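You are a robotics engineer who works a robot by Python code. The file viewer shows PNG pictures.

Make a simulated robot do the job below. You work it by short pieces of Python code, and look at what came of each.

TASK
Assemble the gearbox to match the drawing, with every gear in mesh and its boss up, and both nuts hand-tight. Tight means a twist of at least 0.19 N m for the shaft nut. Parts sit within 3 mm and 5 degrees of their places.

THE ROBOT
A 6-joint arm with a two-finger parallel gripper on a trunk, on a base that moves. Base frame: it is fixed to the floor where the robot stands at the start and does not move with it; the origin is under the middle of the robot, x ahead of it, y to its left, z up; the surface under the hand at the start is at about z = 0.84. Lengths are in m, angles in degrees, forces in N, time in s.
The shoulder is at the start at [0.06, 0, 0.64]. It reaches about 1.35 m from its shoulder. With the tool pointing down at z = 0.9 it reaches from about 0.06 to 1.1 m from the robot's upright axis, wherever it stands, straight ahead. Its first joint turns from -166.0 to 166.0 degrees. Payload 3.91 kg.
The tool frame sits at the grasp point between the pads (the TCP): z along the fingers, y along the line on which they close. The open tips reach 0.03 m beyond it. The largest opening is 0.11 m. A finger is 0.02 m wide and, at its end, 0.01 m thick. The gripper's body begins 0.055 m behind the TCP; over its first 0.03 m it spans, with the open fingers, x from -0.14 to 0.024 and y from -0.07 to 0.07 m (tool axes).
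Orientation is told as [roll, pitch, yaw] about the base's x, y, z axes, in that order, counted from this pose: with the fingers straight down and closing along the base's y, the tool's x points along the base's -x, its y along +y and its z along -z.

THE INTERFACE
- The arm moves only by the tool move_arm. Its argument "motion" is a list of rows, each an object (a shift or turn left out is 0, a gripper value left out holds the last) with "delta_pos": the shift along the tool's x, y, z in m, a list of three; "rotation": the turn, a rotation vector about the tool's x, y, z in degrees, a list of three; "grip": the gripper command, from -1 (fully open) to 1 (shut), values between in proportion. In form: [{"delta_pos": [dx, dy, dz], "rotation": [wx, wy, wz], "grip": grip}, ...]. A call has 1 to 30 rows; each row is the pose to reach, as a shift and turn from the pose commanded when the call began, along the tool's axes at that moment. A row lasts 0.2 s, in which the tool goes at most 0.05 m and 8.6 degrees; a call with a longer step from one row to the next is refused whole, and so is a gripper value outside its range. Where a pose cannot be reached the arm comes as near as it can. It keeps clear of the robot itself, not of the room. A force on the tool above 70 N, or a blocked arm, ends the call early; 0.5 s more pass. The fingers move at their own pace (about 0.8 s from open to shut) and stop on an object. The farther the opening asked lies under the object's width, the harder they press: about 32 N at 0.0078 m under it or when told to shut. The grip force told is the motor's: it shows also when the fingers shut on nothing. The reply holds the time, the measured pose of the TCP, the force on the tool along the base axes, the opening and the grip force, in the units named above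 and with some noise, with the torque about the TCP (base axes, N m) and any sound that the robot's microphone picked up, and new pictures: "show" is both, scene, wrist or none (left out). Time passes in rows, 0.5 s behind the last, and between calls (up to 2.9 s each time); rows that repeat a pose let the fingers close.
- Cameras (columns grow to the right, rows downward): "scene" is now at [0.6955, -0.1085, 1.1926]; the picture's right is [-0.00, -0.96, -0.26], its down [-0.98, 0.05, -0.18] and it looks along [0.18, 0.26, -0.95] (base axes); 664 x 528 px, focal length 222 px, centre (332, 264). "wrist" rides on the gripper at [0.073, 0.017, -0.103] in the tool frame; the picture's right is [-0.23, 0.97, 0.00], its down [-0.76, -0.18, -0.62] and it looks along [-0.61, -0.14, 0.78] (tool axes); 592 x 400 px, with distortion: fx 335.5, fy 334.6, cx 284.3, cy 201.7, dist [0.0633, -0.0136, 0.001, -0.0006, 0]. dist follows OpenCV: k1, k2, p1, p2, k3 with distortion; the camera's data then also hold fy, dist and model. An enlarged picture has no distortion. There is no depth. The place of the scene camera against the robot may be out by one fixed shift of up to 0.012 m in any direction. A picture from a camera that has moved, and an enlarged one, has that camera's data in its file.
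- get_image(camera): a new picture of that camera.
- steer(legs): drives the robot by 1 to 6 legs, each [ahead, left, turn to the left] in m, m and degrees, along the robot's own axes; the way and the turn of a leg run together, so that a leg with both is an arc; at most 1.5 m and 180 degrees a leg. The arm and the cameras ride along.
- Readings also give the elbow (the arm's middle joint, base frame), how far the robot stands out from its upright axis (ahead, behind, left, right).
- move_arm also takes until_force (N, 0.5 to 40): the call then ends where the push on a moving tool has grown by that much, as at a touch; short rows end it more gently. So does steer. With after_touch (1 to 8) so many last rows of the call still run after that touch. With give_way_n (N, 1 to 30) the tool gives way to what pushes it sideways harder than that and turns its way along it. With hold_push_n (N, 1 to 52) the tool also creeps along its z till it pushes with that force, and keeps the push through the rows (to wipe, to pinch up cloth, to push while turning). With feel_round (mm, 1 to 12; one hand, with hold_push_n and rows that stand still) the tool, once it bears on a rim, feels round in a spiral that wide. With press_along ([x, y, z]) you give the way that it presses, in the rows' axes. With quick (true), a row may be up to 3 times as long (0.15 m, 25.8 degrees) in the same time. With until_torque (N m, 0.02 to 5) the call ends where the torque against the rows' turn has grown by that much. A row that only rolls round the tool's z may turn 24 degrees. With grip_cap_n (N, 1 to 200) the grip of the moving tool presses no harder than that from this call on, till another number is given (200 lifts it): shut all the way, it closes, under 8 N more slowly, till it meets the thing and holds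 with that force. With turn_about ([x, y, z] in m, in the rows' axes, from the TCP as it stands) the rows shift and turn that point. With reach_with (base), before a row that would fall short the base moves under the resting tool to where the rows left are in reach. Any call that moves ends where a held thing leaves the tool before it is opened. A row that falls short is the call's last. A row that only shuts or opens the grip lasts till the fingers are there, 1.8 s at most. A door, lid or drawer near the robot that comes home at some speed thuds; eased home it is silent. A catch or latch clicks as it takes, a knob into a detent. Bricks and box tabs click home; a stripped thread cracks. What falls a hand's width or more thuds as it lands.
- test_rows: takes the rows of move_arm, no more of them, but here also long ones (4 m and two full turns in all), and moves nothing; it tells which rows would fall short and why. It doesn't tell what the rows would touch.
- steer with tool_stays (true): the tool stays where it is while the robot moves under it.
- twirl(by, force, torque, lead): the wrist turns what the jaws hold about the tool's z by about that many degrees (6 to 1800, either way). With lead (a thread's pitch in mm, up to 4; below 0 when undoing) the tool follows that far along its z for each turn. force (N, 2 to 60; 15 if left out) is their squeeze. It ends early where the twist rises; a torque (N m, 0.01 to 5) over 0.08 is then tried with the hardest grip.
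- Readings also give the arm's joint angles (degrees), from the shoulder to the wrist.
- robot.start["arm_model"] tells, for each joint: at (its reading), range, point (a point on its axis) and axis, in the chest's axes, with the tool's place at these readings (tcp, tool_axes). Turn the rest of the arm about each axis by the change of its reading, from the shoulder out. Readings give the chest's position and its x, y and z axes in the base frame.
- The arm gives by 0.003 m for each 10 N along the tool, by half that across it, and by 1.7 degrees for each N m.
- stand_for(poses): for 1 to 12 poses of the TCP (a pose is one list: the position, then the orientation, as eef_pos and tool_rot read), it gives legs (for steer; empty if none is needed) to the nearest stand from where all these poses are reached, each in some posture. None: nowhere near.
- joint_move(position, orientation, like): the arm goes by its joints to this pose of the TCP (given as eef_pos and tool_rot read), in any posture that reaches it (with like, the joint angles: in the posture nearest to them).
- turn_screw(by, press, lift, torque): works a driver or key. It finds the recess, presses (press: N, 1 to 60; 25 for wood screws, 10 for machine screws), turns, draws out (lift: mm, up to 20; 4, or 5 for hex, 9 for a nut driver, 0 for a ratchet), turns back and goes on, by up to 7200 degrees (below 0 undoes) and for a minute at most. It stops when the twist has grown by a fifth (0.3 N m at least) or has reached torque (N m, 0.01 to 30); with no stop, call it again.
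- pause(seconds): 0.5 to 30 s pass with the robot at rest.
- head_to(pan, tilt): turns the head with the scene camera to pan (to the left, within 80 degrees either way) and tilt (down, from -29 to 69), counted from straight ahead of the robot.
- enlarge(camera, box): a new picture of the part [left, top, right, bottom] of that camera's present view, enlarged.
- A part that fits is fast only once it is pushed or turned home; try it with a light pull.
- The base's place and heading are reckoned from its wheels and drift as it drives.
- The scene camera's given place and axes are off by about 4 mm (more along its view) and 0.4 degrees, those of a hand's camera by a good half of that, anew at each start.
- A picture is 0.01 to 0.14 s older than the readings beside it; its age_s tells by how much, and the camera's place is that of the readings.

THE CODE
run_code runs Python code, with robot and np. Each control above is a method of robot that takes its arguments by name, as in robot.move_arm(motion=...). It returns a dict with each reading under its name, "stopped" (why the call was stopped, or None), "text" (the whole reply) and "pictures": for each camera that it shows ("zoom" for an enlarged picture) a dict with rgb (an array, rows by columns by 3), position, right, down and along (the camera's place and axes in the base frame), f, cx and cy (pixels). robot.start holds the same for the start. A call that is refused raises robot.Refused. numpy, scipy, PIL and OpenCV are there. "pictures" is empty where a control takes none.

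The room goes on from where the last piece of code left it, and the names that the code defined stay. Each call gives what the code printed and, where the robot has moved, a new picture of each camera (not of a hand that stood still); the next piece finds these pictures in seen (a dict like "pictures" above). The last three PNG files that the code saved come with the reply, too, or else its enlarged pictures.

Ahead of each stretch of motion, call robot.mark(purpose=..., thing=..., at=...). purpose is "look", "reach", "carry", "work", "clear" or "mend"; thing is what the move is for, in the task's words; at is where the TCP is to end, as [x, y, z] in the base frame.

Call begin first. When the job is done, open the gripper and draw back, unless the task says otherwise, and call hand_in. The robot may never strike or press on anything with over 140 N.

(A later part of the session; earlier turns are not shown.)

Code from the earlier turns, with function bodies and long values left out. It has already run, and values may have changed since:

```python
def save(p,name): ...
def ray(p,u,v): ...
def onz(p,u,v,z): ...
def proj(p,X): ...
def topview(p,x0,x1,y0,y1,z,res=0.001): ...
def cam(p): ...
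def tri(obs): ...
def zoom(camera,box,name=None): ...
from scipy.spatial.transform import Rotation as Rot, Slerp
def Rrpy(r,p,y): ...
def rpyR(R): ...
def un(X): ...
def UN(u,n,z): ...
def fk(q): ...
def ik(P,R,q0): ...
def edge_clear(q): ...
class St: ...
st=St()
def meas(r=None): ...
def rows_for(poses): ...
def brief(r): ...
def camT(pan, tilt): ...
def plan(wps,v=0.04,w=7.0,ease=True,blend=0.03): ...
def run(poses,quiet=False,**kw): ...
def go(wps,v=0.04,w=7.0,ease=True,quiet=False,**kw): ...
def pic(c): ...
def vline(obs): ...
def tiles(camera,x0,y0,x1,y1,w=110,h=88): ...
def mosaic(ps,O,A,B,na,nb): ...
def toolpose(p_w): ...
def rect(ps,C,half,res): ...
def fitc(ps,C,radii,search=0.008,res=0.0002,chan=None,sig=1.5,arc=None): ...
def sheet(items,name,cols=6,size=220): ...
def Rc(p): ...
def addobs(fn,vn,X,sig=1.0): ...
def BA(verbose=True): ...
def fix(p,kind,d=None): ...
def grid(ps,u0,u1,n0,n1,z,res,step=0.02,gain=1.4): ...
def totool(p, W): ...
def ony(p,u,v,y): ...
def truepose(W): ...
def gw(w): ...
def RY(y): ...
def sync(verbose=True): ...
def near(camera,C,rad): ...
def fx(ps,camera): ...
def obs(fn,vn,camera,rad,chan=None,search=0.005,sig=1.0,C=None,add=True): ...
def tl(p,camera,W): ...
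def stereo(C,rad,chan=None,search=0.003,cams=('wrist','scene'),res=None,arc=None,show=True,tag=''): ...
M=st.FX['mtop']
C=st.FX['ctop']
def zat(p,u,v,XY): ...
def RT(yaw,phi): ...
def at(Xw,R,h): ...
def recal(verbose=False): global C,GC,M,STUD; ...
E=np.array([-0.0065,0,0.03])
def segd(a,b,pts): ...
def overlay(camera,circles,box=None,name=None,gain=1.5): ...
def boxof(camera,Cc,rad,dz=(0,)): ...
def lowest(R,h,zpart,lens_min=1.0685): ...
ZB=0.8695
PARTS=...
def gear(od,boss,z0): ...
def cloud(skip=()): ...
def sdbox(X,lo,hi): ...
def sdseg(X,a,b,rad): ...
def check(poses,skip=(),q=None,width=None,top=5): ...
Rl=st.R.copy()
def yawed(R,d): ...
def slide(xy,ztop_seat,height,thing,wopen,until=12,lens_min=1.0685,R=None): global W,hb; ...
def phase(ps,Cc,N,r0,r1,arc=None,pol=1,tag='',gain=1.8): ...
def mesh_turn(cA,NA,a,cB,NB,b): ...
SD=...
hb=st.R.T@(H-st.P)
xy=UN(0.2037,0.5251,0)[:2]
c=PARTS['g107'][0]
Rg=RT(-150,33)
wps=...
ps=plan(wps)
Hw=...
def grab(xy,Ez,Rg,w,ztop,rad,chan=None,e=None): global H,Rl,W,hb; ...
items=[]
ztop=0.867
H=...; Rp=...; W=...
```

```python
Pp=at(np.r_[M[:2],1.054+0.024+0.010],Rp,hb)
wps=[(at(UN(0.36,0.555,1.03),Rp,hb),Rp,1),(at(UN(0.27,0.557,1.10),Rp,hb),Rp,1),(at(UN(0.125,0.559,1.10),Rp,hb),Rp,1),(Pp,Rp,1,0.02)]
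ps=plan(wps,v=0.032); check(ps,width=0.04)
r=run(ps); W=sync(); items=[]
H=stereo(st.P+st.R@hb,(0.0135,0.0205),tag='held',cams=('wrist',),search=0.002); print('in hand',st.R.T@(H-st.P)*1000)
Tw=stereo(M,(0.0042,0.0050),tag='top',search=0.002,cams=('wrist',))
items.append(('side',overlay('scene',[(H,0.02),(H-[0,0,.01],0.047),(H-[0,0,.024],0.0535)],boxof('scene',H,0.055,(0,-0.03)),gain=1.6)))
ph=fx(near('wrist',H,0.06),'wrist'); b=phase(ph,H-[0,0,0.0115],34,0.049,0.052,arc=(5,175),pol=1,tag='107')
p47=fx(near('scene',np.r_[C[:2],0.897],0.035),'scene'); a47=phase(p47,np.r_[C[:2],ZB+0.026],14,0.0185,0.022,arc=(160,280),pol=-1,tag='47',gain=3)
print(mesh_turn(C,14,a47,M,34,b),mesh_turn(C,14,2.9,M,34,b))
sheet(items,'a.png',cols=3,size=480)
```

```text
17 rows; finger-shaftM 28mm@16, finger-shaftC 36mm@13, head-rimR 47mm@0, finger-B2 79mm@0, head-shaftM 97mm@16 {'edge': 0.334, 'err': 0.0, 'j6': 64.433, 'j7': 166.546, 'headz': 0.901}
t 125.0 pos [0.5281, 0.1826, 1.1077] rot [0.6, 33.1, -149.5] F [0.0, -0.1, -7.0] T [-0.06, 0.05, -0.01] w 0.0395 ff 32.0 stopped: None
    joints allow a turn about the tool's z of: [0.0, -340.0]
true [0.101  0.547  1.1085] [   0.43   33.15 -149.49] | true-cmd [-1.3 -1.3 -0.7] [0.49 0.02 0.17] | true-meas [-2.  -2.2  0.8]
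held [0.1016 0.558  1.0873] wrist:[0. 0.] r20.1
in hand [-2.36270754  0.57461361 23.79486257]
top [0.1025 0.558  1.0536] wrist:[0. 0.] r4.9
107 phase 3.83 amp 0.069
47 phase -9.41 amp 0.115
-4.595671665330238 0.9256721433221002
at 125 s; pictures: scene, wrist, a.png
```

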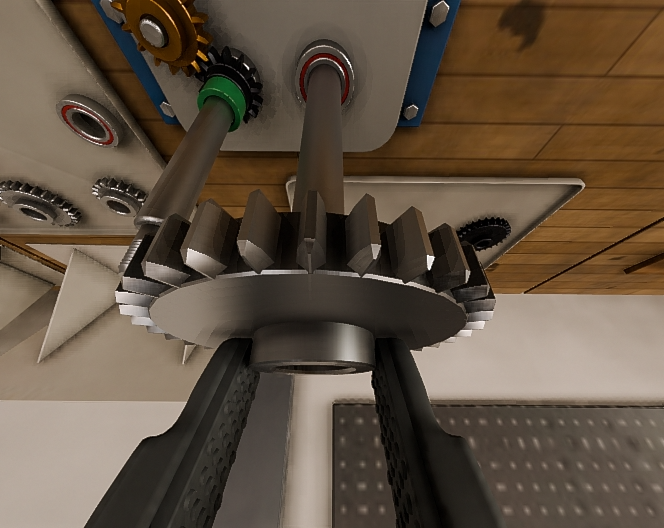

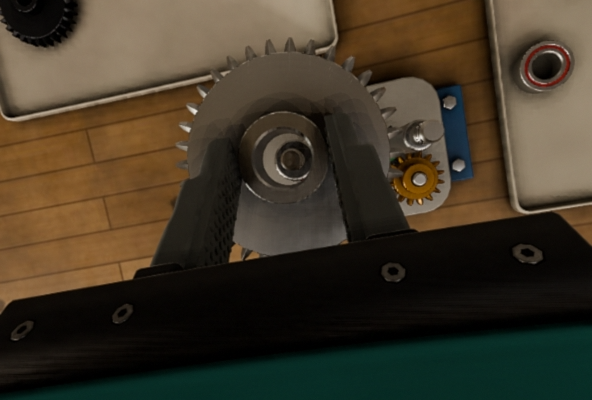

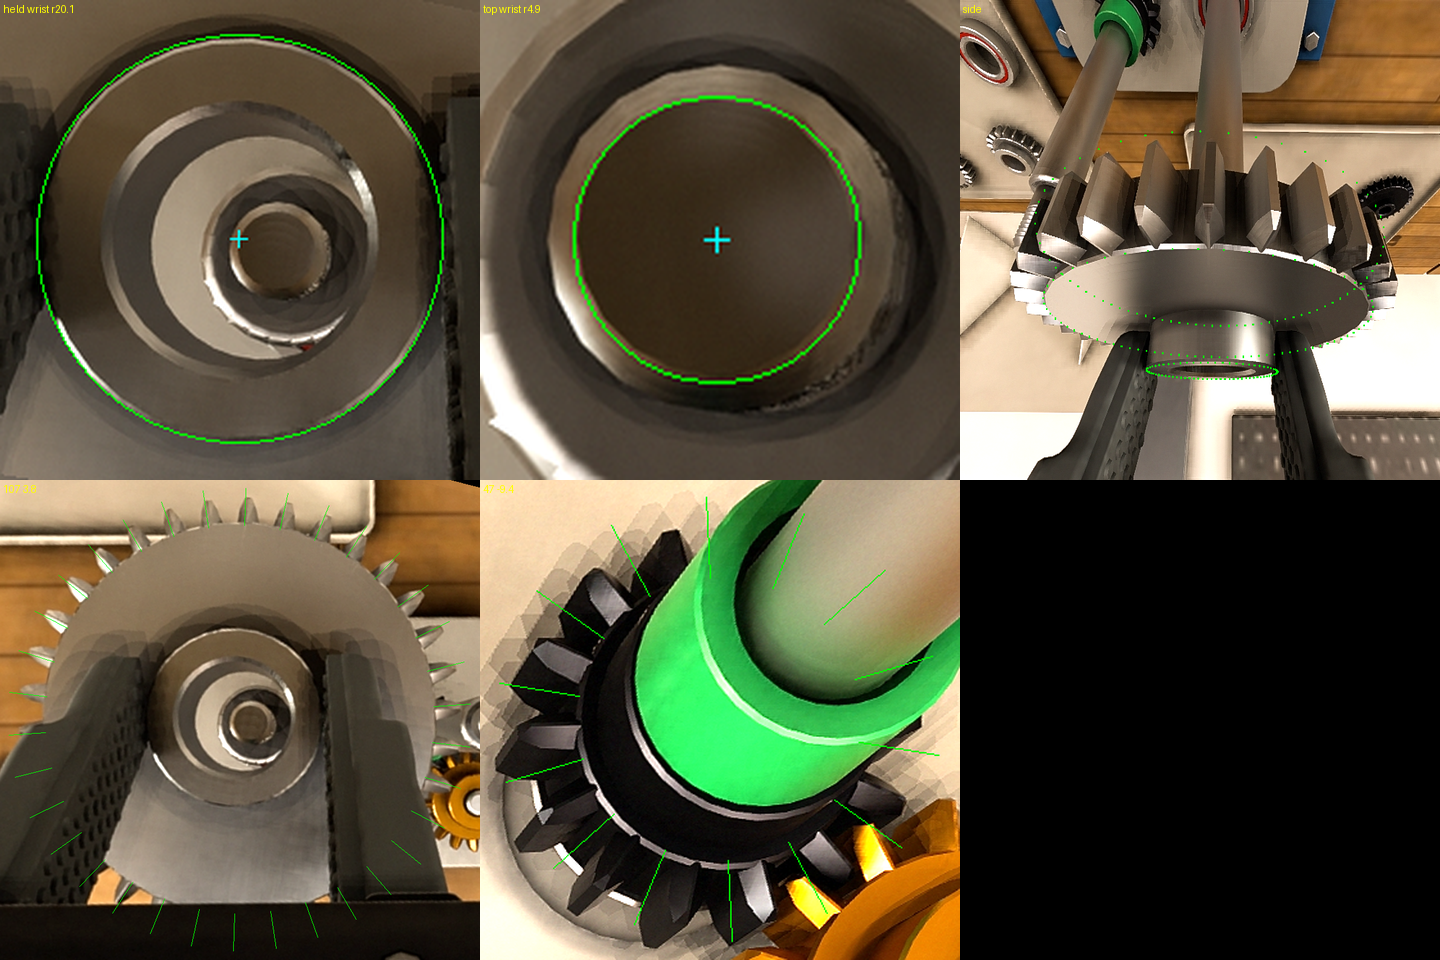

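```python
hb=st.R.T@(H-st.P); Rp=yawed(st.R,0.9)@Rot.from_rotvec(np.zeros(3)).as_matrix()
Rp=yawed(Rl,(rpyR(st.R)[2]-rpyR(Rl)[2])+0.9)
ok=slide(Tw,ZB+0.038,0.024,'107 mm gear',0.051,until=15)
if ok: PARTS['g107']=(M,gear(.107,.04,ZB+.014))
save(pic('scene'),'a.png')
```

```text
release top at 0.923
t 132.0 pos [0.5282, 0.1838, 0.9444] rot [-0.1, 32.8, -148.9] F [-2.3, -0.6, -7.1] T [-0.05, 0.1, 0.02] w 0.0395 ff 32.3 stopped: None
    joints allow a turn about the tool's z of: [10.0, -330.0]
true [0.1026 0.5485 0.9448] [  -0.29   32.86 -149.02] | true-cmd [0.4 1.5 0.6] [-0.23 -0.27 -0.43] | true-meas [ 0.6 -1.4  0.4]
top z 0.9235
t 132.7 pos [0.5279, 0.1839, 0.9439] rot [-0.1, 33.3, -148.8] F [0.2, -0.6, -0.5] T [-0.02, 0.0, 0.01] w 0.0507 ff 0.0 stopped: None
    mean force: [-0.39, -0.14, -2.32] | joints allow a turn about the tool's z of: [10.0, -330.0]
at 133 s; pictures: scene, wrist, a.png
```

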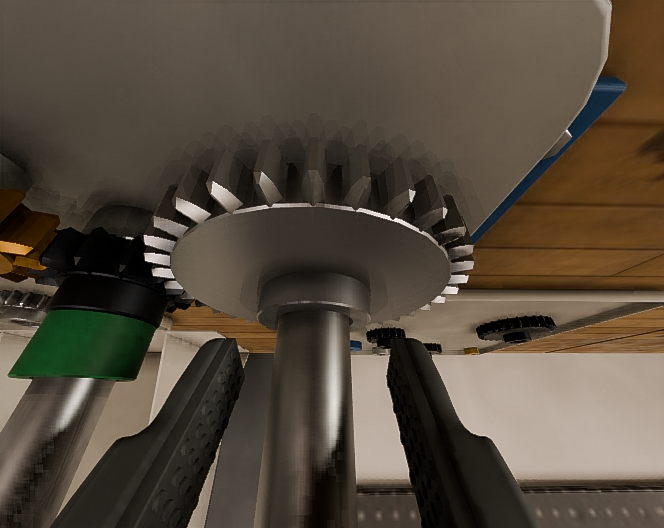

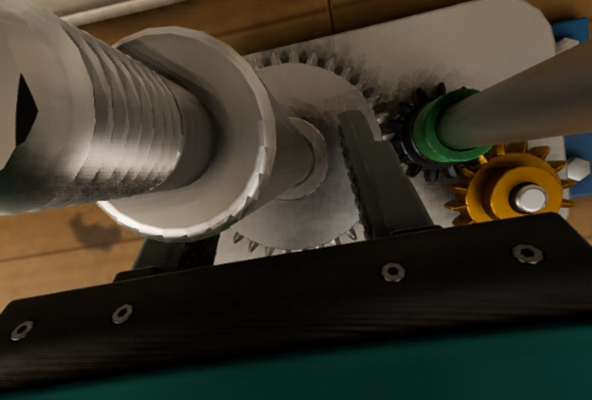

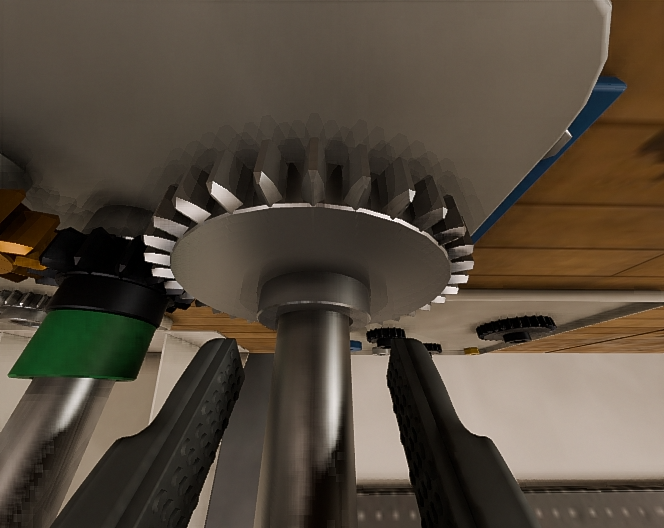

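```python
W=sync()
overlay('scene',[(np.r_[M[:2],ZB+.038],0.02),(np.r_[M[:2],ZB+.028],0.047),(np.r_[C[:2],ZB+.038],0.0145),(np.r_[C[:2],ZB+.056],0.0135)],[0,130,400,400],'b.png')
c=PARTS['hub1'][0]; Rg=RT(-140,33)
check([(at(np.r_[c[:2],0.850],Rg,E),Rg,gw(0.068))],skip=('hub1',))
wps=[(at(UN(0.105,0.508,0.97),st.R,E),st.R,gw(0.052)),(at(UN(0.20,0.495,0.975),RT(-146,33),E),RT(-146,33),gw(0.056)),(at(UN(0.58,0.505,0.935),Rg,E),Rg,gw(0.069)),(at(np.r_[c[:2],0.905],Rg,E),Rg,gw(0.069)),(at(np.r_[c[:2],0.880],Rg,E),Rg,gw(0.069),0.025)]
ps=plan(wps,v=0.045)
if check(ps)>0.005:
    robot.mark(purpose='reach',thing='hub (lower)',at=at(np.r_[c[:2],0.850],Rg,E).tolist())
    r=run(ps); W=sync(); items=[]
    H=stereo(np.r_[c[:2],0.861],(0.0130,0.0150),tag='hub1',search=0.005)
    Hw=stereo(H,(0.027,0.030),tag='hub1',search=0.002,cams=('wrist',))
    sheet(items,'a.png',cols=4,size=300)
```

```text
true [0.1019 0.5472 0.9435] [  -0.27   33.29 -148.99] | true-cmd [-0.8 -1.3 -1.3] [0.02 0.42 0.03] | true-meas [ 0.1 -2.5 -0.4]
1 rows; finger-nut1 7mm@0, head-rimR 39mm@0, rail-rimR 57mm@0, body-rimR 81mm@0, wrist-rimR 99mm@0 {'edge': 0.307, 'err': 0.0, 'j6': 63.014, 'j7': 92.922, 'headz': 0.859}
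17 rows; finger-shaftM 12mm@0, finger-hub1 18mm@16, rail-shaftM 19mm@0, cam-shaftM 21mm@0, body-shaftM 28mm@0 {'edge': 0.309, 'err': 0.0, 'j6': 67.49, 'j7': 161.506, 'headz': 0.889}
t 136.6 pos [0.7619, -0.3115, 0.9102] rot [0.3, 33.0, -139.8] F [0.1, 0.9, 0.7] T [-0.03, -0.02, 0.0] w 0.069 ff 0.2 stopped: None
    joints allow a turn about the tool's z of: [70.0, -260.0]
true [0.6476 0.5049 0.9099] [-2.0000e-02  3.2870e+01 -1.3981e+02] | true-cmd [0.7 3.6 1.2] [-0.02 -0.13  0.19] | true-meas [-0.5 -2.6 -0.3]
hub1 [0.6431 0.51   0.8616] wrist:[-0.5 -0. ] r13.2 scene:[ 0.5 -0.1] r13.8
hub1 [0.6437 0.5099 0.8616] wrist:[0. 0.] r29.2
at 137 s; pictures: scene, wrist, b.png, a.png
```

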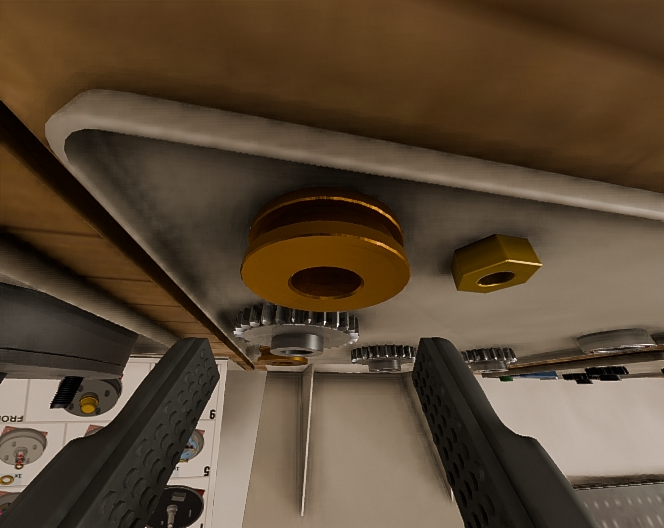

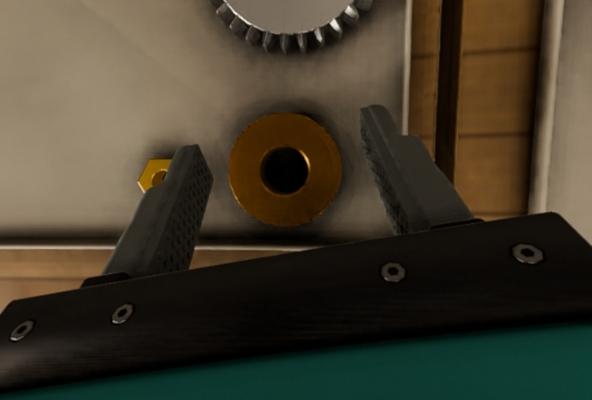

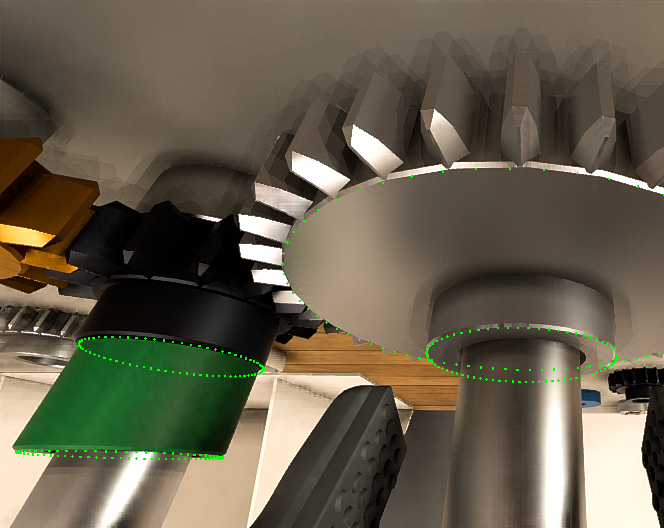

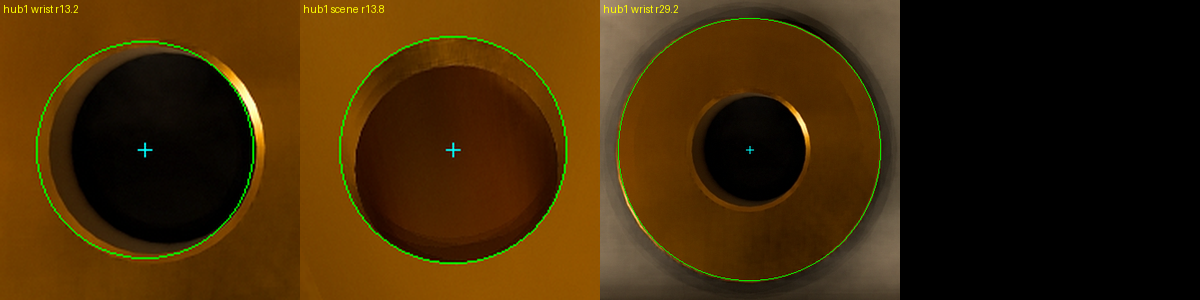

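```python
s=fx(pic('scene'),'scene'); items=[]
N1=stereo(onz(s,496,279,0.855),(0.006,0.0075),tag='nut1',cams=('scene',)); PARTS['nut1']=(N1,PARTS['nut1'][1])
ztop=0.8613
check([(at(np.r_[Hw[:2],0.850],Rg,E),Rg,gw(0.067))],skip=('hub1',))
if grab(Hw,0.8490,Rg,0.067,ztop,(0.027,0.030)):
    Rp=yawed(Rl,-9); del PARTS['hub1']
    Pp=at(np.r_[M[:2],1.054+0.018+0.010],Rp,hb)
    wps=[(st.P+[0,0,0.04],st.R,1,0.025),(at(UN(0.40,0.54,1.04),Rp,hb),Rp,1),(at(UN(0.26,0.557,1.095),Rp,hb),Rp,1),(at(UN(0.125,0.559,1.095),Rp,hb),Rp,1),(Pp,Rp,1,0.02)]
    ps=plan(wps)
    if check(ps,width=0.058)>0.003:
        robot.mark(purpose='carry',thing='hub (lower)',at=at(np.r_[M[:2],0.929],Rp,hb).tolist())
        r=run(ps); W=sync()
        H=stereo(st.P+st.R@hb,(0.027,0.030),tag='held',cams=('wrist',),search=0.002); print('in hand',st.R.T@(H-st.P)*1000)
        Tw=stereo(M,(0.0042,0.0050),tag='top',search=0.003,cams=('wrist',))
        items.append(('side',overlay('scene',[(H,0.029),(H-[0,0,.018],0.029),(M,0.0047)],boxof('scene',H,0.035,(0,-0.04)),gain=1.8)))
sheet(items,'a.png',cols=5,size=300)
```

```text
nut1 [0.574  0.5053 0.855 ] scene:[0. 0.] r6.5
1 rows; finger-nut1 9mm@0, head-rimR 40mm@0, rail-rimR 57mm@0, body-rimR 82mm@0, wrist-rimR 99mm@0 {'edge': 0.307, 'err': 0.0, 'j6': 63.006, 'j7': 92.792, 'headz': 0.859}
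t 140.0 pos [0.7544, -0.3134, 0.8777] rot [0.2, 33.0, -139.8] F [0.0, -0.2, 1.1] T [0.08, 0.02, -0.03] w 0.0586 ff 32.4 stopped: None
    mean force: [-0.22, 0.09, -0.14] | joints allow a turn about the tool's z of: [80.0, -260.0]
true [0.6445 0.4991 0.877 ] [-1.2000e-01  3.2910e+01 -1.3985e+02] | true-cmd [-1.1 -0.1 -0.7] [-0.12 -0.09  0.15] | true-meas [-1.5 -0.9 -0.7]
E [0.6425 0.5098 0.8482]
held [0.6431 0.5102 0.8613] wrist:[0. 0.] r29.4
in hand [ 0.9  0.7 19.2]
19 rows; finger-nut1 13mm@0, finger-shaftM 25mm@17, finger-shaftC 26mm@14, head-rimR 43mm@0, rail-rimR 63mm@0 {'edge': 0.308, 'err': 0.0, 'j6': 65.862, 'j7': 165.147, 'headz': 0.866}
t 145.0 pos [0.5291, 0.1826, 1.0968] rot [0.0, 33.0, -148.9] F [0.5, -0.2, -3.5] T [-0.01, 0.02, 0.01] w 0.0586 ff 31.9 stopped: None
    joints allow a turn about the tool's z of: [0.0, -330.0]
true [0.102  0.5496 1.0973] [-1.1000e-01  3.3000e+01 -1.4898e+02] | true-cmd [-0.3  1.5 -0.3] [ 0.01  0.09 -0.13] | true-meas [-1.5 -0.5  0.5]
held [0.1024 0.5608 1.0817] wrist:[0. 0.] r29.2
in hand [ 0.91409921  0.71111337 19.24069428]
top [0.1018 0.5601 1.0536] wrist:[0. 0.] r4.7
at 145 s; pictures: scene, wrist, a.png
```

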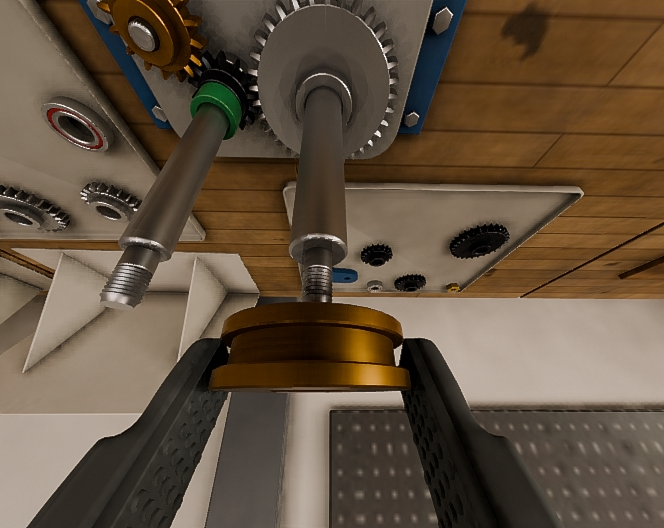

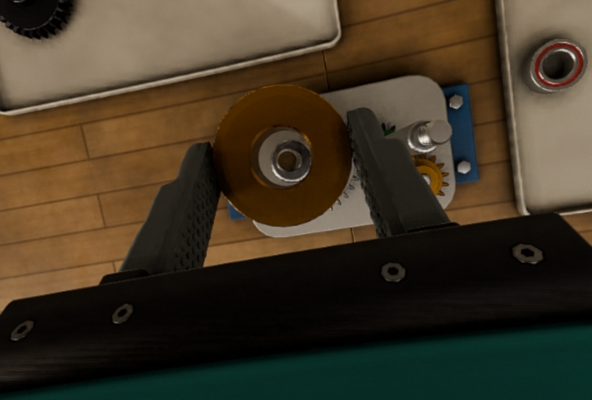

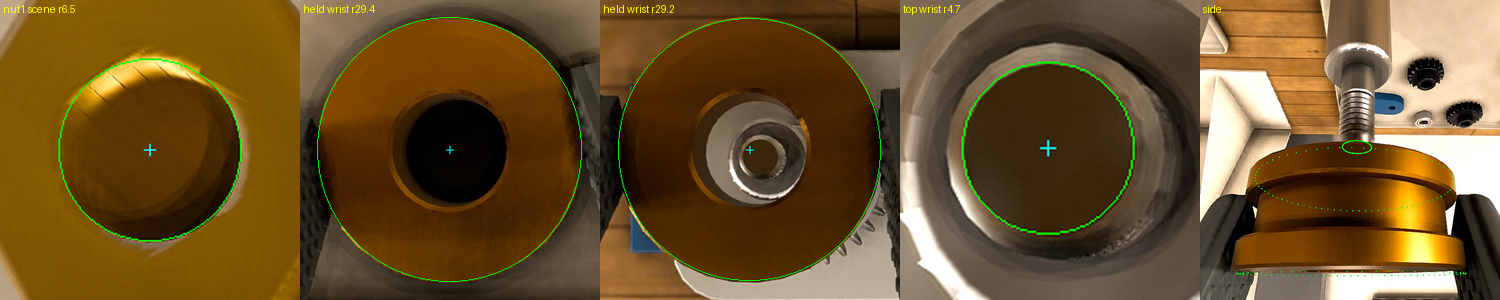

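```python
hb=st.R.T@(H-st.P)
check([(at(np.r_[M[:2],0.929],Rp,hb),Rp,gw(0.068))])
if slide(Tw,ZB+0.056,0.018,'hub (lower)',0.068,until=15):
    PARTS['hub1']=(M,[(.029,ZB+.038,ZB+.056)])
    save(pic('scene'),'b.png')
    c=PARTS['g95'][0]; Rg=RT(-140,33)
    check([(at(np.r_[c[:2],0.859],Rg,E),Rg,gw(0.05))],skip=('g95',))
    wps=[(at(UN(0.105,0.505,0.972),st.R,E),st.R,gw(0.068)),(at(UN(0.21,0.495,0.975),RT(-146,33),E),RT(-146,33),gw(0.06)),(at(UN(0.59,0.60,0.94),Rg,E),Rg,gw(0.05)),(at(np.r_[c[:2],0.91],Rg,E),Rg,gw(0.05)),(at(np.r_[c[:2],0.885],Rg,E),Rg,gw(0.05),0.025)]
    ps=plan(wps,v=0.045)
    if check(ps)>0.003:
        robot.mark(purpose='reach',thing='95 mm gear',at=at(np.r_[c[:2],0.859],Rg,E).tolist())
        r=run(ps); W=sync(); items=[]
        H=stereo(np.r_[c[:2],0.867],(0.0135,0.0205),tag='g95',search=0.004)
        Hw=stereo(H,(0.019,0.0208),tag='g95',search=0.002,cams=('wrist',))
        b=phase(fx(near('wrist',H,0.055),'wrist'),Hw-[0,0,0.0115],30,0.043,0.046,arc=(20,180),pol=1,tag='95')
        sheet(items,'a.png',cols=4,size=350)
```

```text
1 rows; rail-shaftM 9mm@0, cam-shaftM 13mm@0, finger-shaftC 13mm@0, body-shaftM 14mm@0, wrist-shaftM 33mm@0 {'edge': 0.367, 'err': 0.0, 'j6': 42.927, 'j7': 161.842, 'headz': 0.925}
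release top at 0.9286
t 151.6 pos [0.5269, 0.1822, 0.9446] rot [-0.1, 33.1, -148.9] F [-1.6, 0.6, -1.0] T [0.04, 0.07, 0.04] w 0.0586 ff 32.0 stopped: None
    joints allow a turn about the tool's z of: [10.0, -330.0]
true [0.1027 0.548  0.9441] [  -0.29   32.97 -148.99] | true-cmd [ 1.3 -0.9 -0.1] [-0.17  0.05 -0.13] | true-meas [-0.1  0.  -0.5]
top z 0.9284
t 152.2 pos [0.5272, 0.1817, 0.9445] rot [-0.1, 32.9, -148.9] F [0.5, -0.1, -0.2] T [0.03, -0.02, -0.03] w 0.0681 ff 0.0 stopped: None
    mean force: [-0.4, 0.28, -0.26] | joints allow a turn about the tool's z of: [10.0, -330.0]
1 rows; head-rimR 13mm@0, finger-rimR 21mm@0, rail-rimR 66mm@0, body-rimR 82mm@0, wrist-rimR 108mm@0 {'edge': 0.282, 'err': 0.0, 'j6': 61.952, 'j7': 100.988, 'headz': 0.868}
17 rows; finger-hub1 6mm@0, finger-g95 17mm@16, rail-shaftM 19mm@0, cam-shaftM 22mm@0, finger-shaftC 27mm@1 {'edge': 0.284, 'err': 0.0, 'j6': 66.079, 'j7': 161.523, 'headz': 0.894}
t 156.8 pos [0.8536, -0.2633, 0.9159] rot [0.0, 33.2, -139.9] F [-0.3, 0.0, 0.1] T [0.01, -0.02, 0.01] w 0.0499 ff 0.1 stopped: None
    joints allow a turn about the tool's z of: [70.0, -270.0]
true [0.6516 0.6092 0.9165] [-9.0000e-02  3.3110e+01 -1.3996e+02] | true-cmd [ 0.7 -0.1  2.8] [-0.09  0.11  0.04] | true-meas [-0.  -1.8  0.6]
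g95 [0.6474 0.6185 0.8686] wrist:[-0.2 -0. ] r20.1 scene:[ 0.3 -0. ] r13.7
g95 [0.6472 0.6185 0.8686] wrist:[0. 0.] r20.0
95 phase 1.08 amp 0.293
at 157 s; pictures: scene, wrist, b.png, a.png
```

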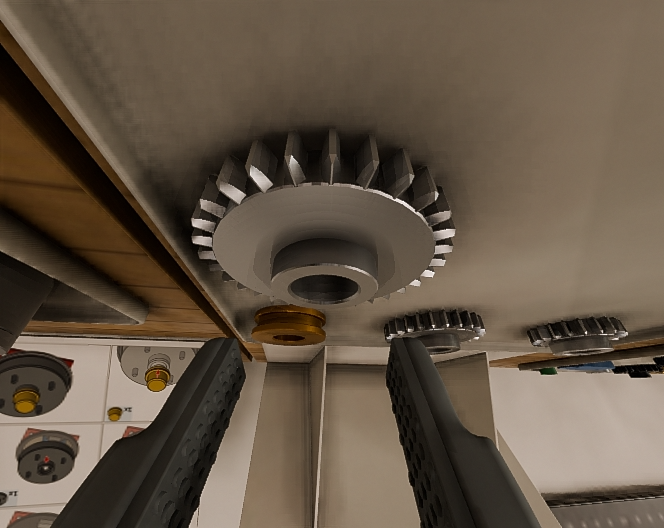

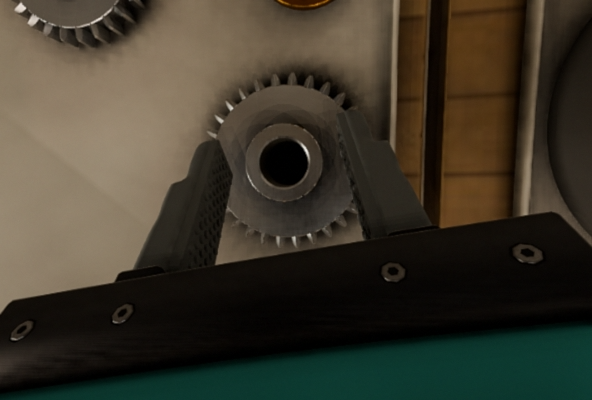

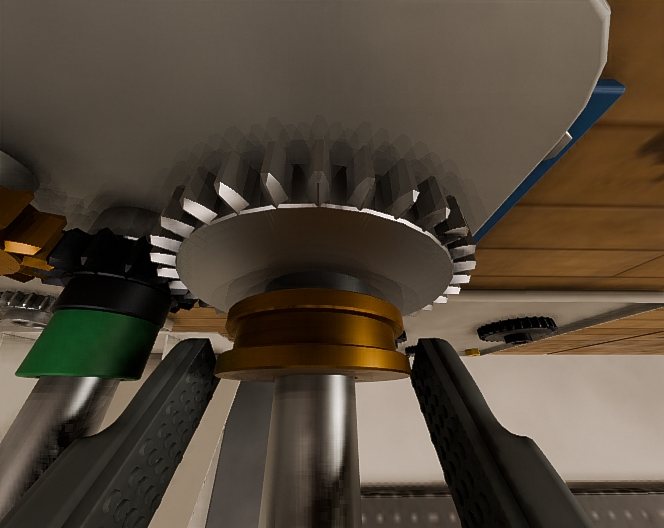

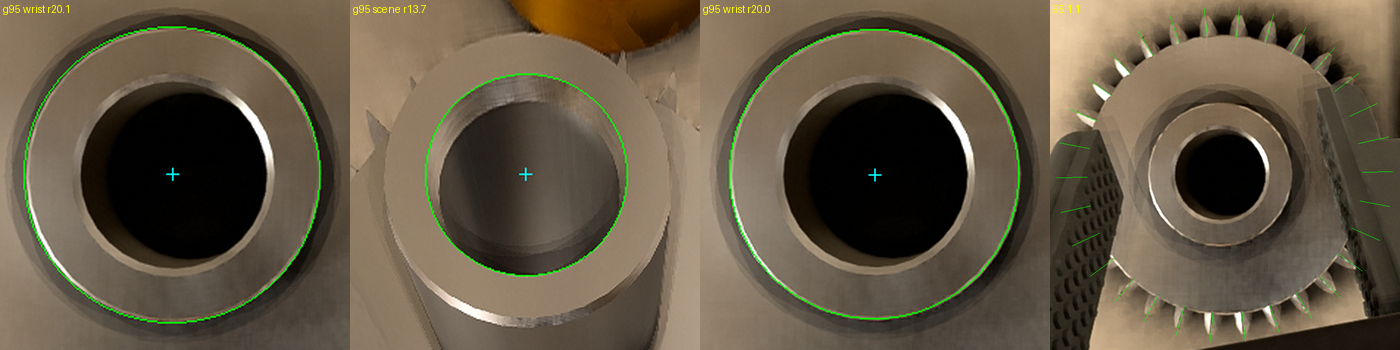

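```python
items=[]; ztop=0.8678
def carry_main(dyaw,height,width,thing,zend,rad,chan=None,v=0.036,via=None):
    global Rp,H,Tw,W,hb,r
    Rp=yawed(Rl,dyaw); zt=1.054+height
    Pp=at(np.r_[M[:2],zt+0.010],Rp,hb); u0,n0,_=un(st.P+st.R@hb)
    wps=[(st.P+[0,0,0.035],st.R,1,0.02),(at(UN(0.26+(u0-0.26)*0.4,0.557+(n0-0.557)*0.4,zt-0.03),Rp,hb),Rp,1),(at(UN(0.255,0.557,zt+0.022),Rp,hb),Rp,1),(at(UN(0.125,0.559,zt+0.022),Rp,hb),Rp,1),(Pp,Rp,1,0.02)]
    ps=plan(wps,v=v)
    if check(ps,width=width)<0.003: return False
    robot.mark(purpose='carry',thing=thing,at=at(np.r_[M[:2],zend],Rp,hb).tolist())
    r=run(ps); W=sync()
    H=stereo(st.P+st.R@hb,rad,chan,tag='held',cams=('wrist',),search=0.002); h2=st.R.T@(H-st.P); print('in hand',(h2*1000).round(1),'shift',((h2-hb)*1000).round(1)); hb=h2
    Tw=stereo(M,(0.0042,0.0050),tag='top',search=0.003,cams=('wrist',))
    return True
if grab(Hw,0.8597,Rg,0.05,ztop,(0.019,0.0208)):
    del PARTS['g95']
    if carry_main(-9,0.024,0.04,'95 mm gear',ZB+0.080,(0.019,0.0208)):
        items.append(('side',overlay('scene',[(H,0.02),(H-[0,0,.01],0.041),(H-[0,0,.024],0.0475)],boxof('scene',H,0.05,(0,-0.03)),gain=1.6)))
sheet(items,'a.png',cols=4,size=350)
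```

```text
t 159.1 pos [0.8512, -0.2626, 0.8898] rot [0.1, 32.7, -140.0] F [-1.1, 0.4, 5.4] T [-0.12, -0.05, -0.12] w 0.0396 ff 31.9 stopped: None
    mean force: [0.52, 0.59, 4.01] | joints allow a turn about the tool's z of: [70.0, -270.0]
true [0.6492 0.6072 0.8894] [-1.0000e-02  3.2770e+01 -1.4019e+02] | true-cmd [ 0.1 -0.6  1. ] [-0.01 -0.23 -0.19] | true-meas [-0.6 -2.1 -0.4]
E [0.6473 0.6178 0.8607]
held [0.6478 0.6183 0.8678] wrist:[0. 0.] r20.0
in hand [-2.3  0.5 24.3]
21 rows; head-rimR 22mm@0, finger-shaftM 28mm@20, finger-rimR 29mm@0, finger-shaftC 37mm@17, rail-rimR 74mm@0 {'edge': 0.283, 'err': 0.0, 'j6': 64.639, 'j7': 165.987, 'headz': 0.877}
t 164.5 pos [0.5279, 0.1836, 1.1044] rot [0.6, 32.6, -148.8] F [0.1, -0.1, -6.2] T [-0.05, 0.05, 0.0] w 0.0396 ff 32.0 stopped: None
    joints allow a turn about the tool's z of: [0.0, -330.0]
true [0.1019 0.5486 1.1032] [   0.44   32.73 -148.93] | true-cmd [-0.4  0.5 -6.4] [ 0.45 -0.04  0.26] | true-meas [-0.2 -1.  -1.2]
held [0.1023 0.5598 1.0816] wrist:[0. 0.] r20.2
in hand [-2.2  0.5 24.3] shift [ 0.  -0.1  0. ]
top [0.1039 0.5589 1.0536] wrist:[0. 0.] r4.7
at 164 s; pictures: scene, wrist, a.png
```

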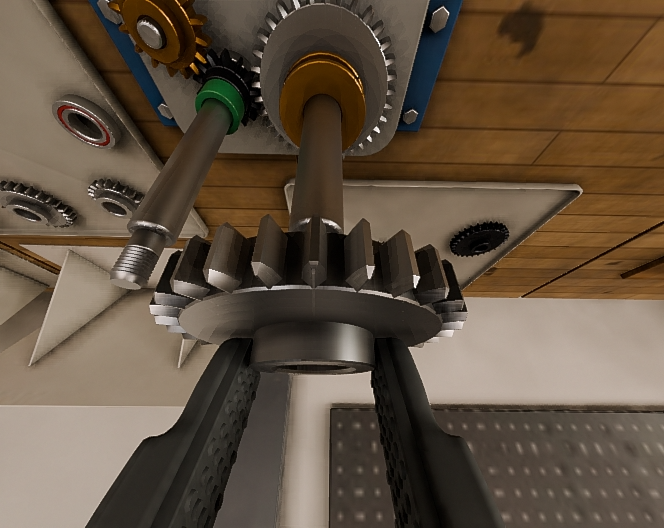

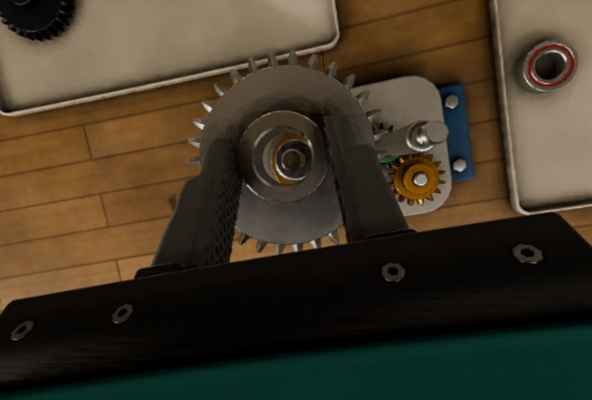

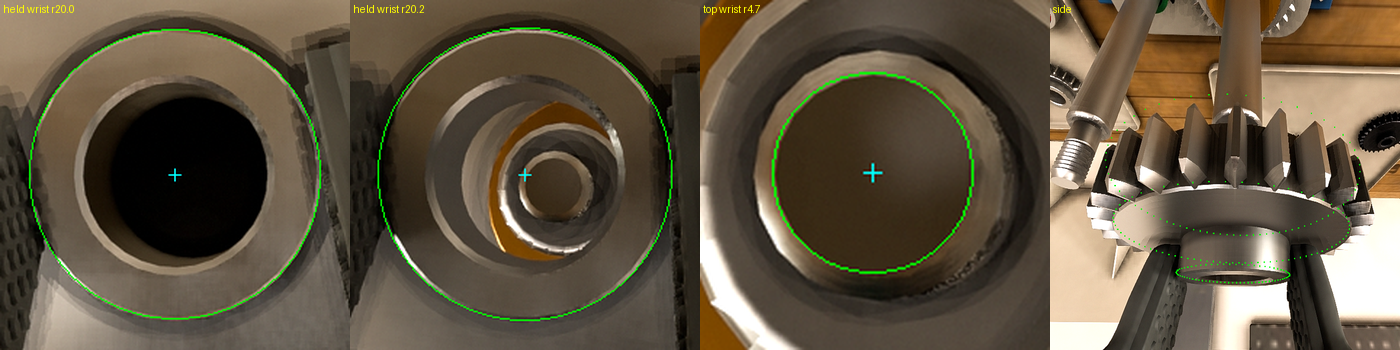

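```python
ok=slide(Tw,ZB+0.080,0.024,'95 mm gear',0.051,until=15)
if ok: PARTS['g95']=(M,gear(.095,.04,ZB+.056))
W=sync()
overlay('scene',[(np.r_[M[:2],ZB+.080],0.02),(np.r_[M[:2],ZB+.070],0.041),(np.r_[C[:2],ZB+.038],0.0145),(np.r_[C[:2],ZB+.056],0.0135)],[0,130,500,420],'b.png')
c=PARTS['g59'][0]
for yaw in (-105,-115,-125,-135):
    Rg=RT(yaw,30); check([(at(np.r_[c[:2],0.860],Rg,E),Rg,gw(0.04))],skip=('g59',))
for yaw in (-110,-125,-140):
    Rg=RT(yaw,30); check([(at(np.r_[C[:2],0.942],Rg,E),Rg,gw(0.04))])
```

```text
release top at 0.95
t 170.2 pos [0.528, 0.1823, 0.9739] rot [-0.1, 32.8, -149.1] F [-2.2, 1.3, -5.8] T [-0.02, 0.09, 0.02] w 0.0396 ff 32.3 stopped: None
    joints allow a turn about the tool's z of: [10.0, -330.0]
true [0.1022 0.5468 0.9711] [  -0.18   32.83 -149.26] | true-cmd [-1.5 -0.8 -0.6] [-0.17  0.06 -0.07] | true-meas [-1.1 -2.2 -2.8]
top z 0.9495
t 171.1 pos [0.5282, 0.1819, 0.9739] rot [-0.1, 32.8, -149.1] F [0.1, 0.3, -0.4] T [0.03, -0.01, 0.02] w 0.0514 ff 0.1 stopped: None
    mean force: [-0.3, -0.06, -1.28] | joints allow a turn about the tool's z of: [10.0, -330.0]
true [0.1026 0.5467 0.9711] [  -0.2    32.78 -149.27] | true-cmd [ 0.5 -0.   0. ] [-0.02 -0.05 -0.01] | true-meas [-1.1 -2.2 -2.8]
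1 rows; fore-shaftM 32mm@0, head-rimL 44mm@0, finger-br1 46mm@0, rail-br3 86mm@0, body-rimL 102mm@0 {'edge': 0.27, 'err': 0.0, 'j6': 53.273, 'j7': 116.594, 'headz': 0.874}
1 rows; fore-shaftM 34mm@0, head-rimL 41mm@0, finger-br1 45mm@0, rail-br3 95mm@0, body-rimL 101mm@0 {'edge': 0.276, 'err': 0.0, 'j6': 48.216, 'j7': 128.473, 'headz': 0.874}
1 rows; fore-shaftM 38mm@0, head-rimL 40mm@0, finger-br1 46mm@0, rail-rimL 97mm@0, body-rimL 102mm@0 {'edge': 0.281, 'err': 0.0, 'j6': 43.945, 'j7': 142.061, 'headz': 0.874}
1 rows; head-rimL 42mm@0, fore-shaftM 46mm@0, finger-br1 48mm@0, rail-rimL 101mm@0, body-rimL 104mm@0 {'edge': 0.284, 'err': 0.0, 'j6': 40.858, 'j7': 157.439, 'headz': 0.874}
1 rows; finger-g95 5mm@0, rail-shaftC 8mm@0, body-shaftC 16mm@0, wrist-shaftC 35mm@0, cam-shaftC 39mm@0 {'edge': 0.356, 'err': 0.0, 'j6': 67.224, 'j7': 102.865, 'headz': 0.956}
1 rows; finger-g95 1mm@0, rail-shaftC 8mm@0, body-shaftC 16mm@0, wrist-shaftC 35mm@0, cam-shaftC 39mm@0 {'edge': 0.36, 'err': 0.0, 'j6': 59.699, 'j7': 119.19, 'headz': 0.956}
1 rows; finger-g95 1mm@0, rail-shaftC 8mm@0, body-shaftC 16mm@0, wrist-shaftC 35mm@0, cam-shaftC 39mm@0 {'edge': 0.363, 'err': 0.0, 'j6': 53.11, 'j7': 138.55, 'headz': 0.956}
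at 171 s; pictures: scene, wrist, b.png
```

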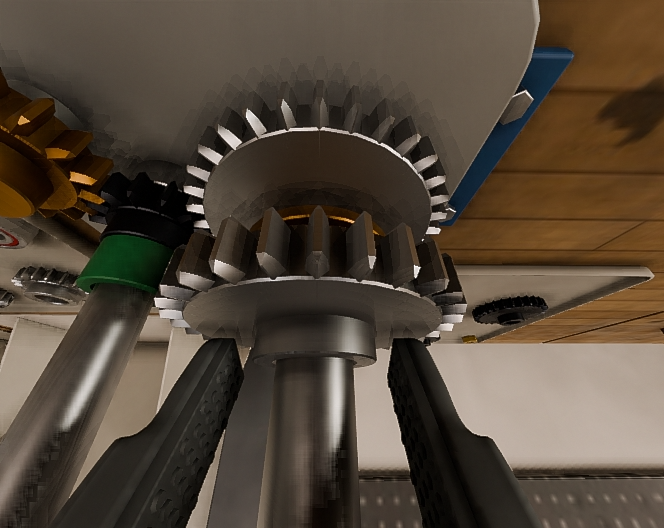

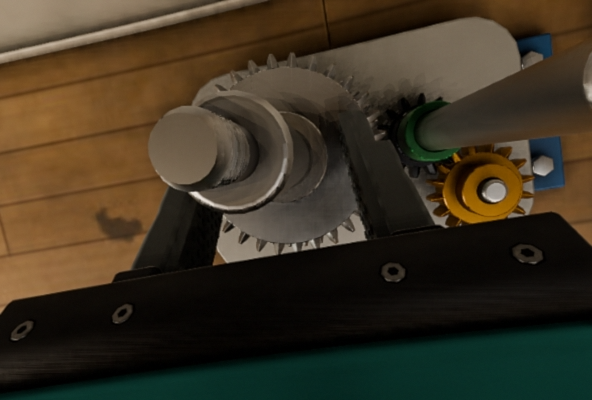

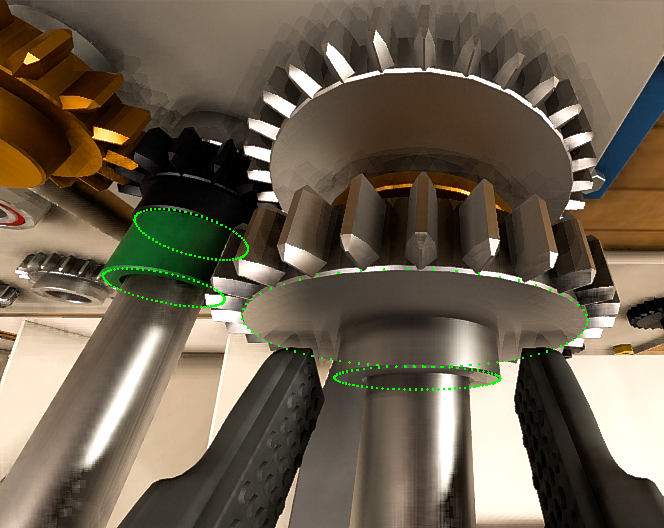

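```python
items=[]
a95=phase(fx(near('wrist',np.r_[M[:2],ZB+.069],0.055),'wrist'),np.r_[M[:2],ZB+.0685],30,0.043,0.046,arc=(20,140),pol=1,tag='95')
Rg=RT(-112,30)
wps=[(at(UN(0.10,0.505,0.995),st.R,E),st.R,gw(0.05)),(at(UN(0.015,0.52,1.01),RT(-135,31),E),RT(-135,31),gw(0.046)),(at(UN(-0.02,0.62,1.01),RT(-128,30),E),RT(-128,30),gw(0.043)),(at(UN(-0.005,0.79,0.96),Rg,E),Rg,gw(0.04)),(at(np.r_[c[:2],0.91],Rg,E),Rg,gw(0.04)),(at(np.r_[c[:2],0.885],Rg,E),Rg,gw(0.04),0.025)]
ps=plan(wps); m=check(ps)
if m>0.003:
    robot.mark(purpose='reach',thing='59 mm gear',at=at(np.r_[c[:2],0.860],Rg,E).tolist())
    r=run(ps); W=sync()
    H=stereo(np.r_[c[:2],0.868],(0.0095,0.015),tag='g59',search=0.005)
    Hw=stereo(H,(0.0138,0.0152),tag='g59',search=0.002,cams=('wrist',))
    b=phase(fx(near('wrist',H,0.04),'wrist'),Hw-[0,0,0.015],18,0.025,0.028,pol=-1,tag='59',gain=2.5)
sheet(items,'a.png',cols=5,size=300)
```

```text
95 phase 3.64 amp 0.098
16 rows; head-shaftM -7mm@8, finger-g95 7mm@0, finger-g59 17mm@15, finger-shaftM 18mm@1, rail-shaftM 20mm@0 {'edge': 0.277, 'err': 0.0, 'j6': 57.307, 'j7': 163.1, 'headz': 0.899}
at 171 s; pictures: a.png
```

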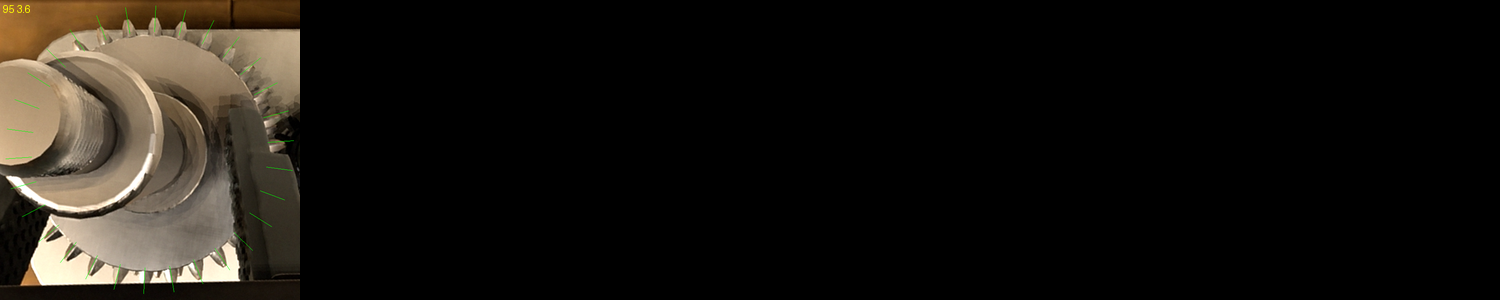

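```python
wps=[(at(UN(0.10,0.545,1.0),st.R,E),st.R,gw(0.05)),(at(UN(0.09,0.55,1.075),RT(-143,30),E),RT(-143,30),gw(0.048)),(at(UN(0.04,0.70,1.07),RT(-125,30),E),RT(-125,30),gw(0.043)),(at(UN(0.01,0.81,0.97),Rg,E),Rg,gw(0.04)),(at(np.r_[c[:2],0.91],Rg,E),Rg,gw(0.04)),(at(np.r_[c[:2],0.885],Rg,E),Rg,gw(0.04),0.025)]
ps=plan(wps); m=check(ps); items=[]
if m>0.003:
    robot.mark(purpose='reach',thing='59 mm gear',at=at(np.r_[c[:2],0.860],Rg,E).tolist())
    r=run(ps); W=sync()
    H=stereo(np.r_[c[:2],0.868],(0.0095,0.015),tag='g59',search=0.005)
    Hw=stereo(H,(0.0138,0.0152),tag='g59',search=0.002,cams=('wrist',))
    b=phase(fx(near('wrist',H,0.04),'wrist'),Hw-[0,0,0.015],18,0.025,0.028,pol=-1,tag='59',gain=2.5)
    sheet(items,'a.png',cols=4,size=350)
```

```text
16 rows; finger-shaftM 6mm@2, finger-g95 6mm@0, finger-g59 17mm@15, rail-shaftM 17mm@0, body-shaftM 31mm@0 {'edge': 0.277, 'err': 0.0, 'j6': 63.911, 'j7': 164.155, 'headz': 0.899}
t 175.5 pos [0.7239, 0.402, 0.9185] rot [0.3, 30.1, -111.8] F [-0.2, 0.0, -0.2] T [0.05, 0.0, 0.0] w 0.0409 ff 0.0 stopped: None
    joints allow a turn about the tool's z of: [40.0, -290.0]
true [0.0083 0.8266 0.9179] [   0.24   30.02 -111.91] | true-cmd [-0.5  0.   3.7] [0.24 0.02 0.09] | true-meas [-1.1 -1.3 -0.6]
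g59 [0.0047 0.8323 0.8682] wrist:[-0.4 -0.2] r14.9 scene:[0.5 0.1] r14.5
g59 [0.0043 0.832  0.8682] wrist:[0. 0.] r15.0
59 phase -5.27 amp 0.138
at 175 s; pictures: scene, wrist, a.png
```

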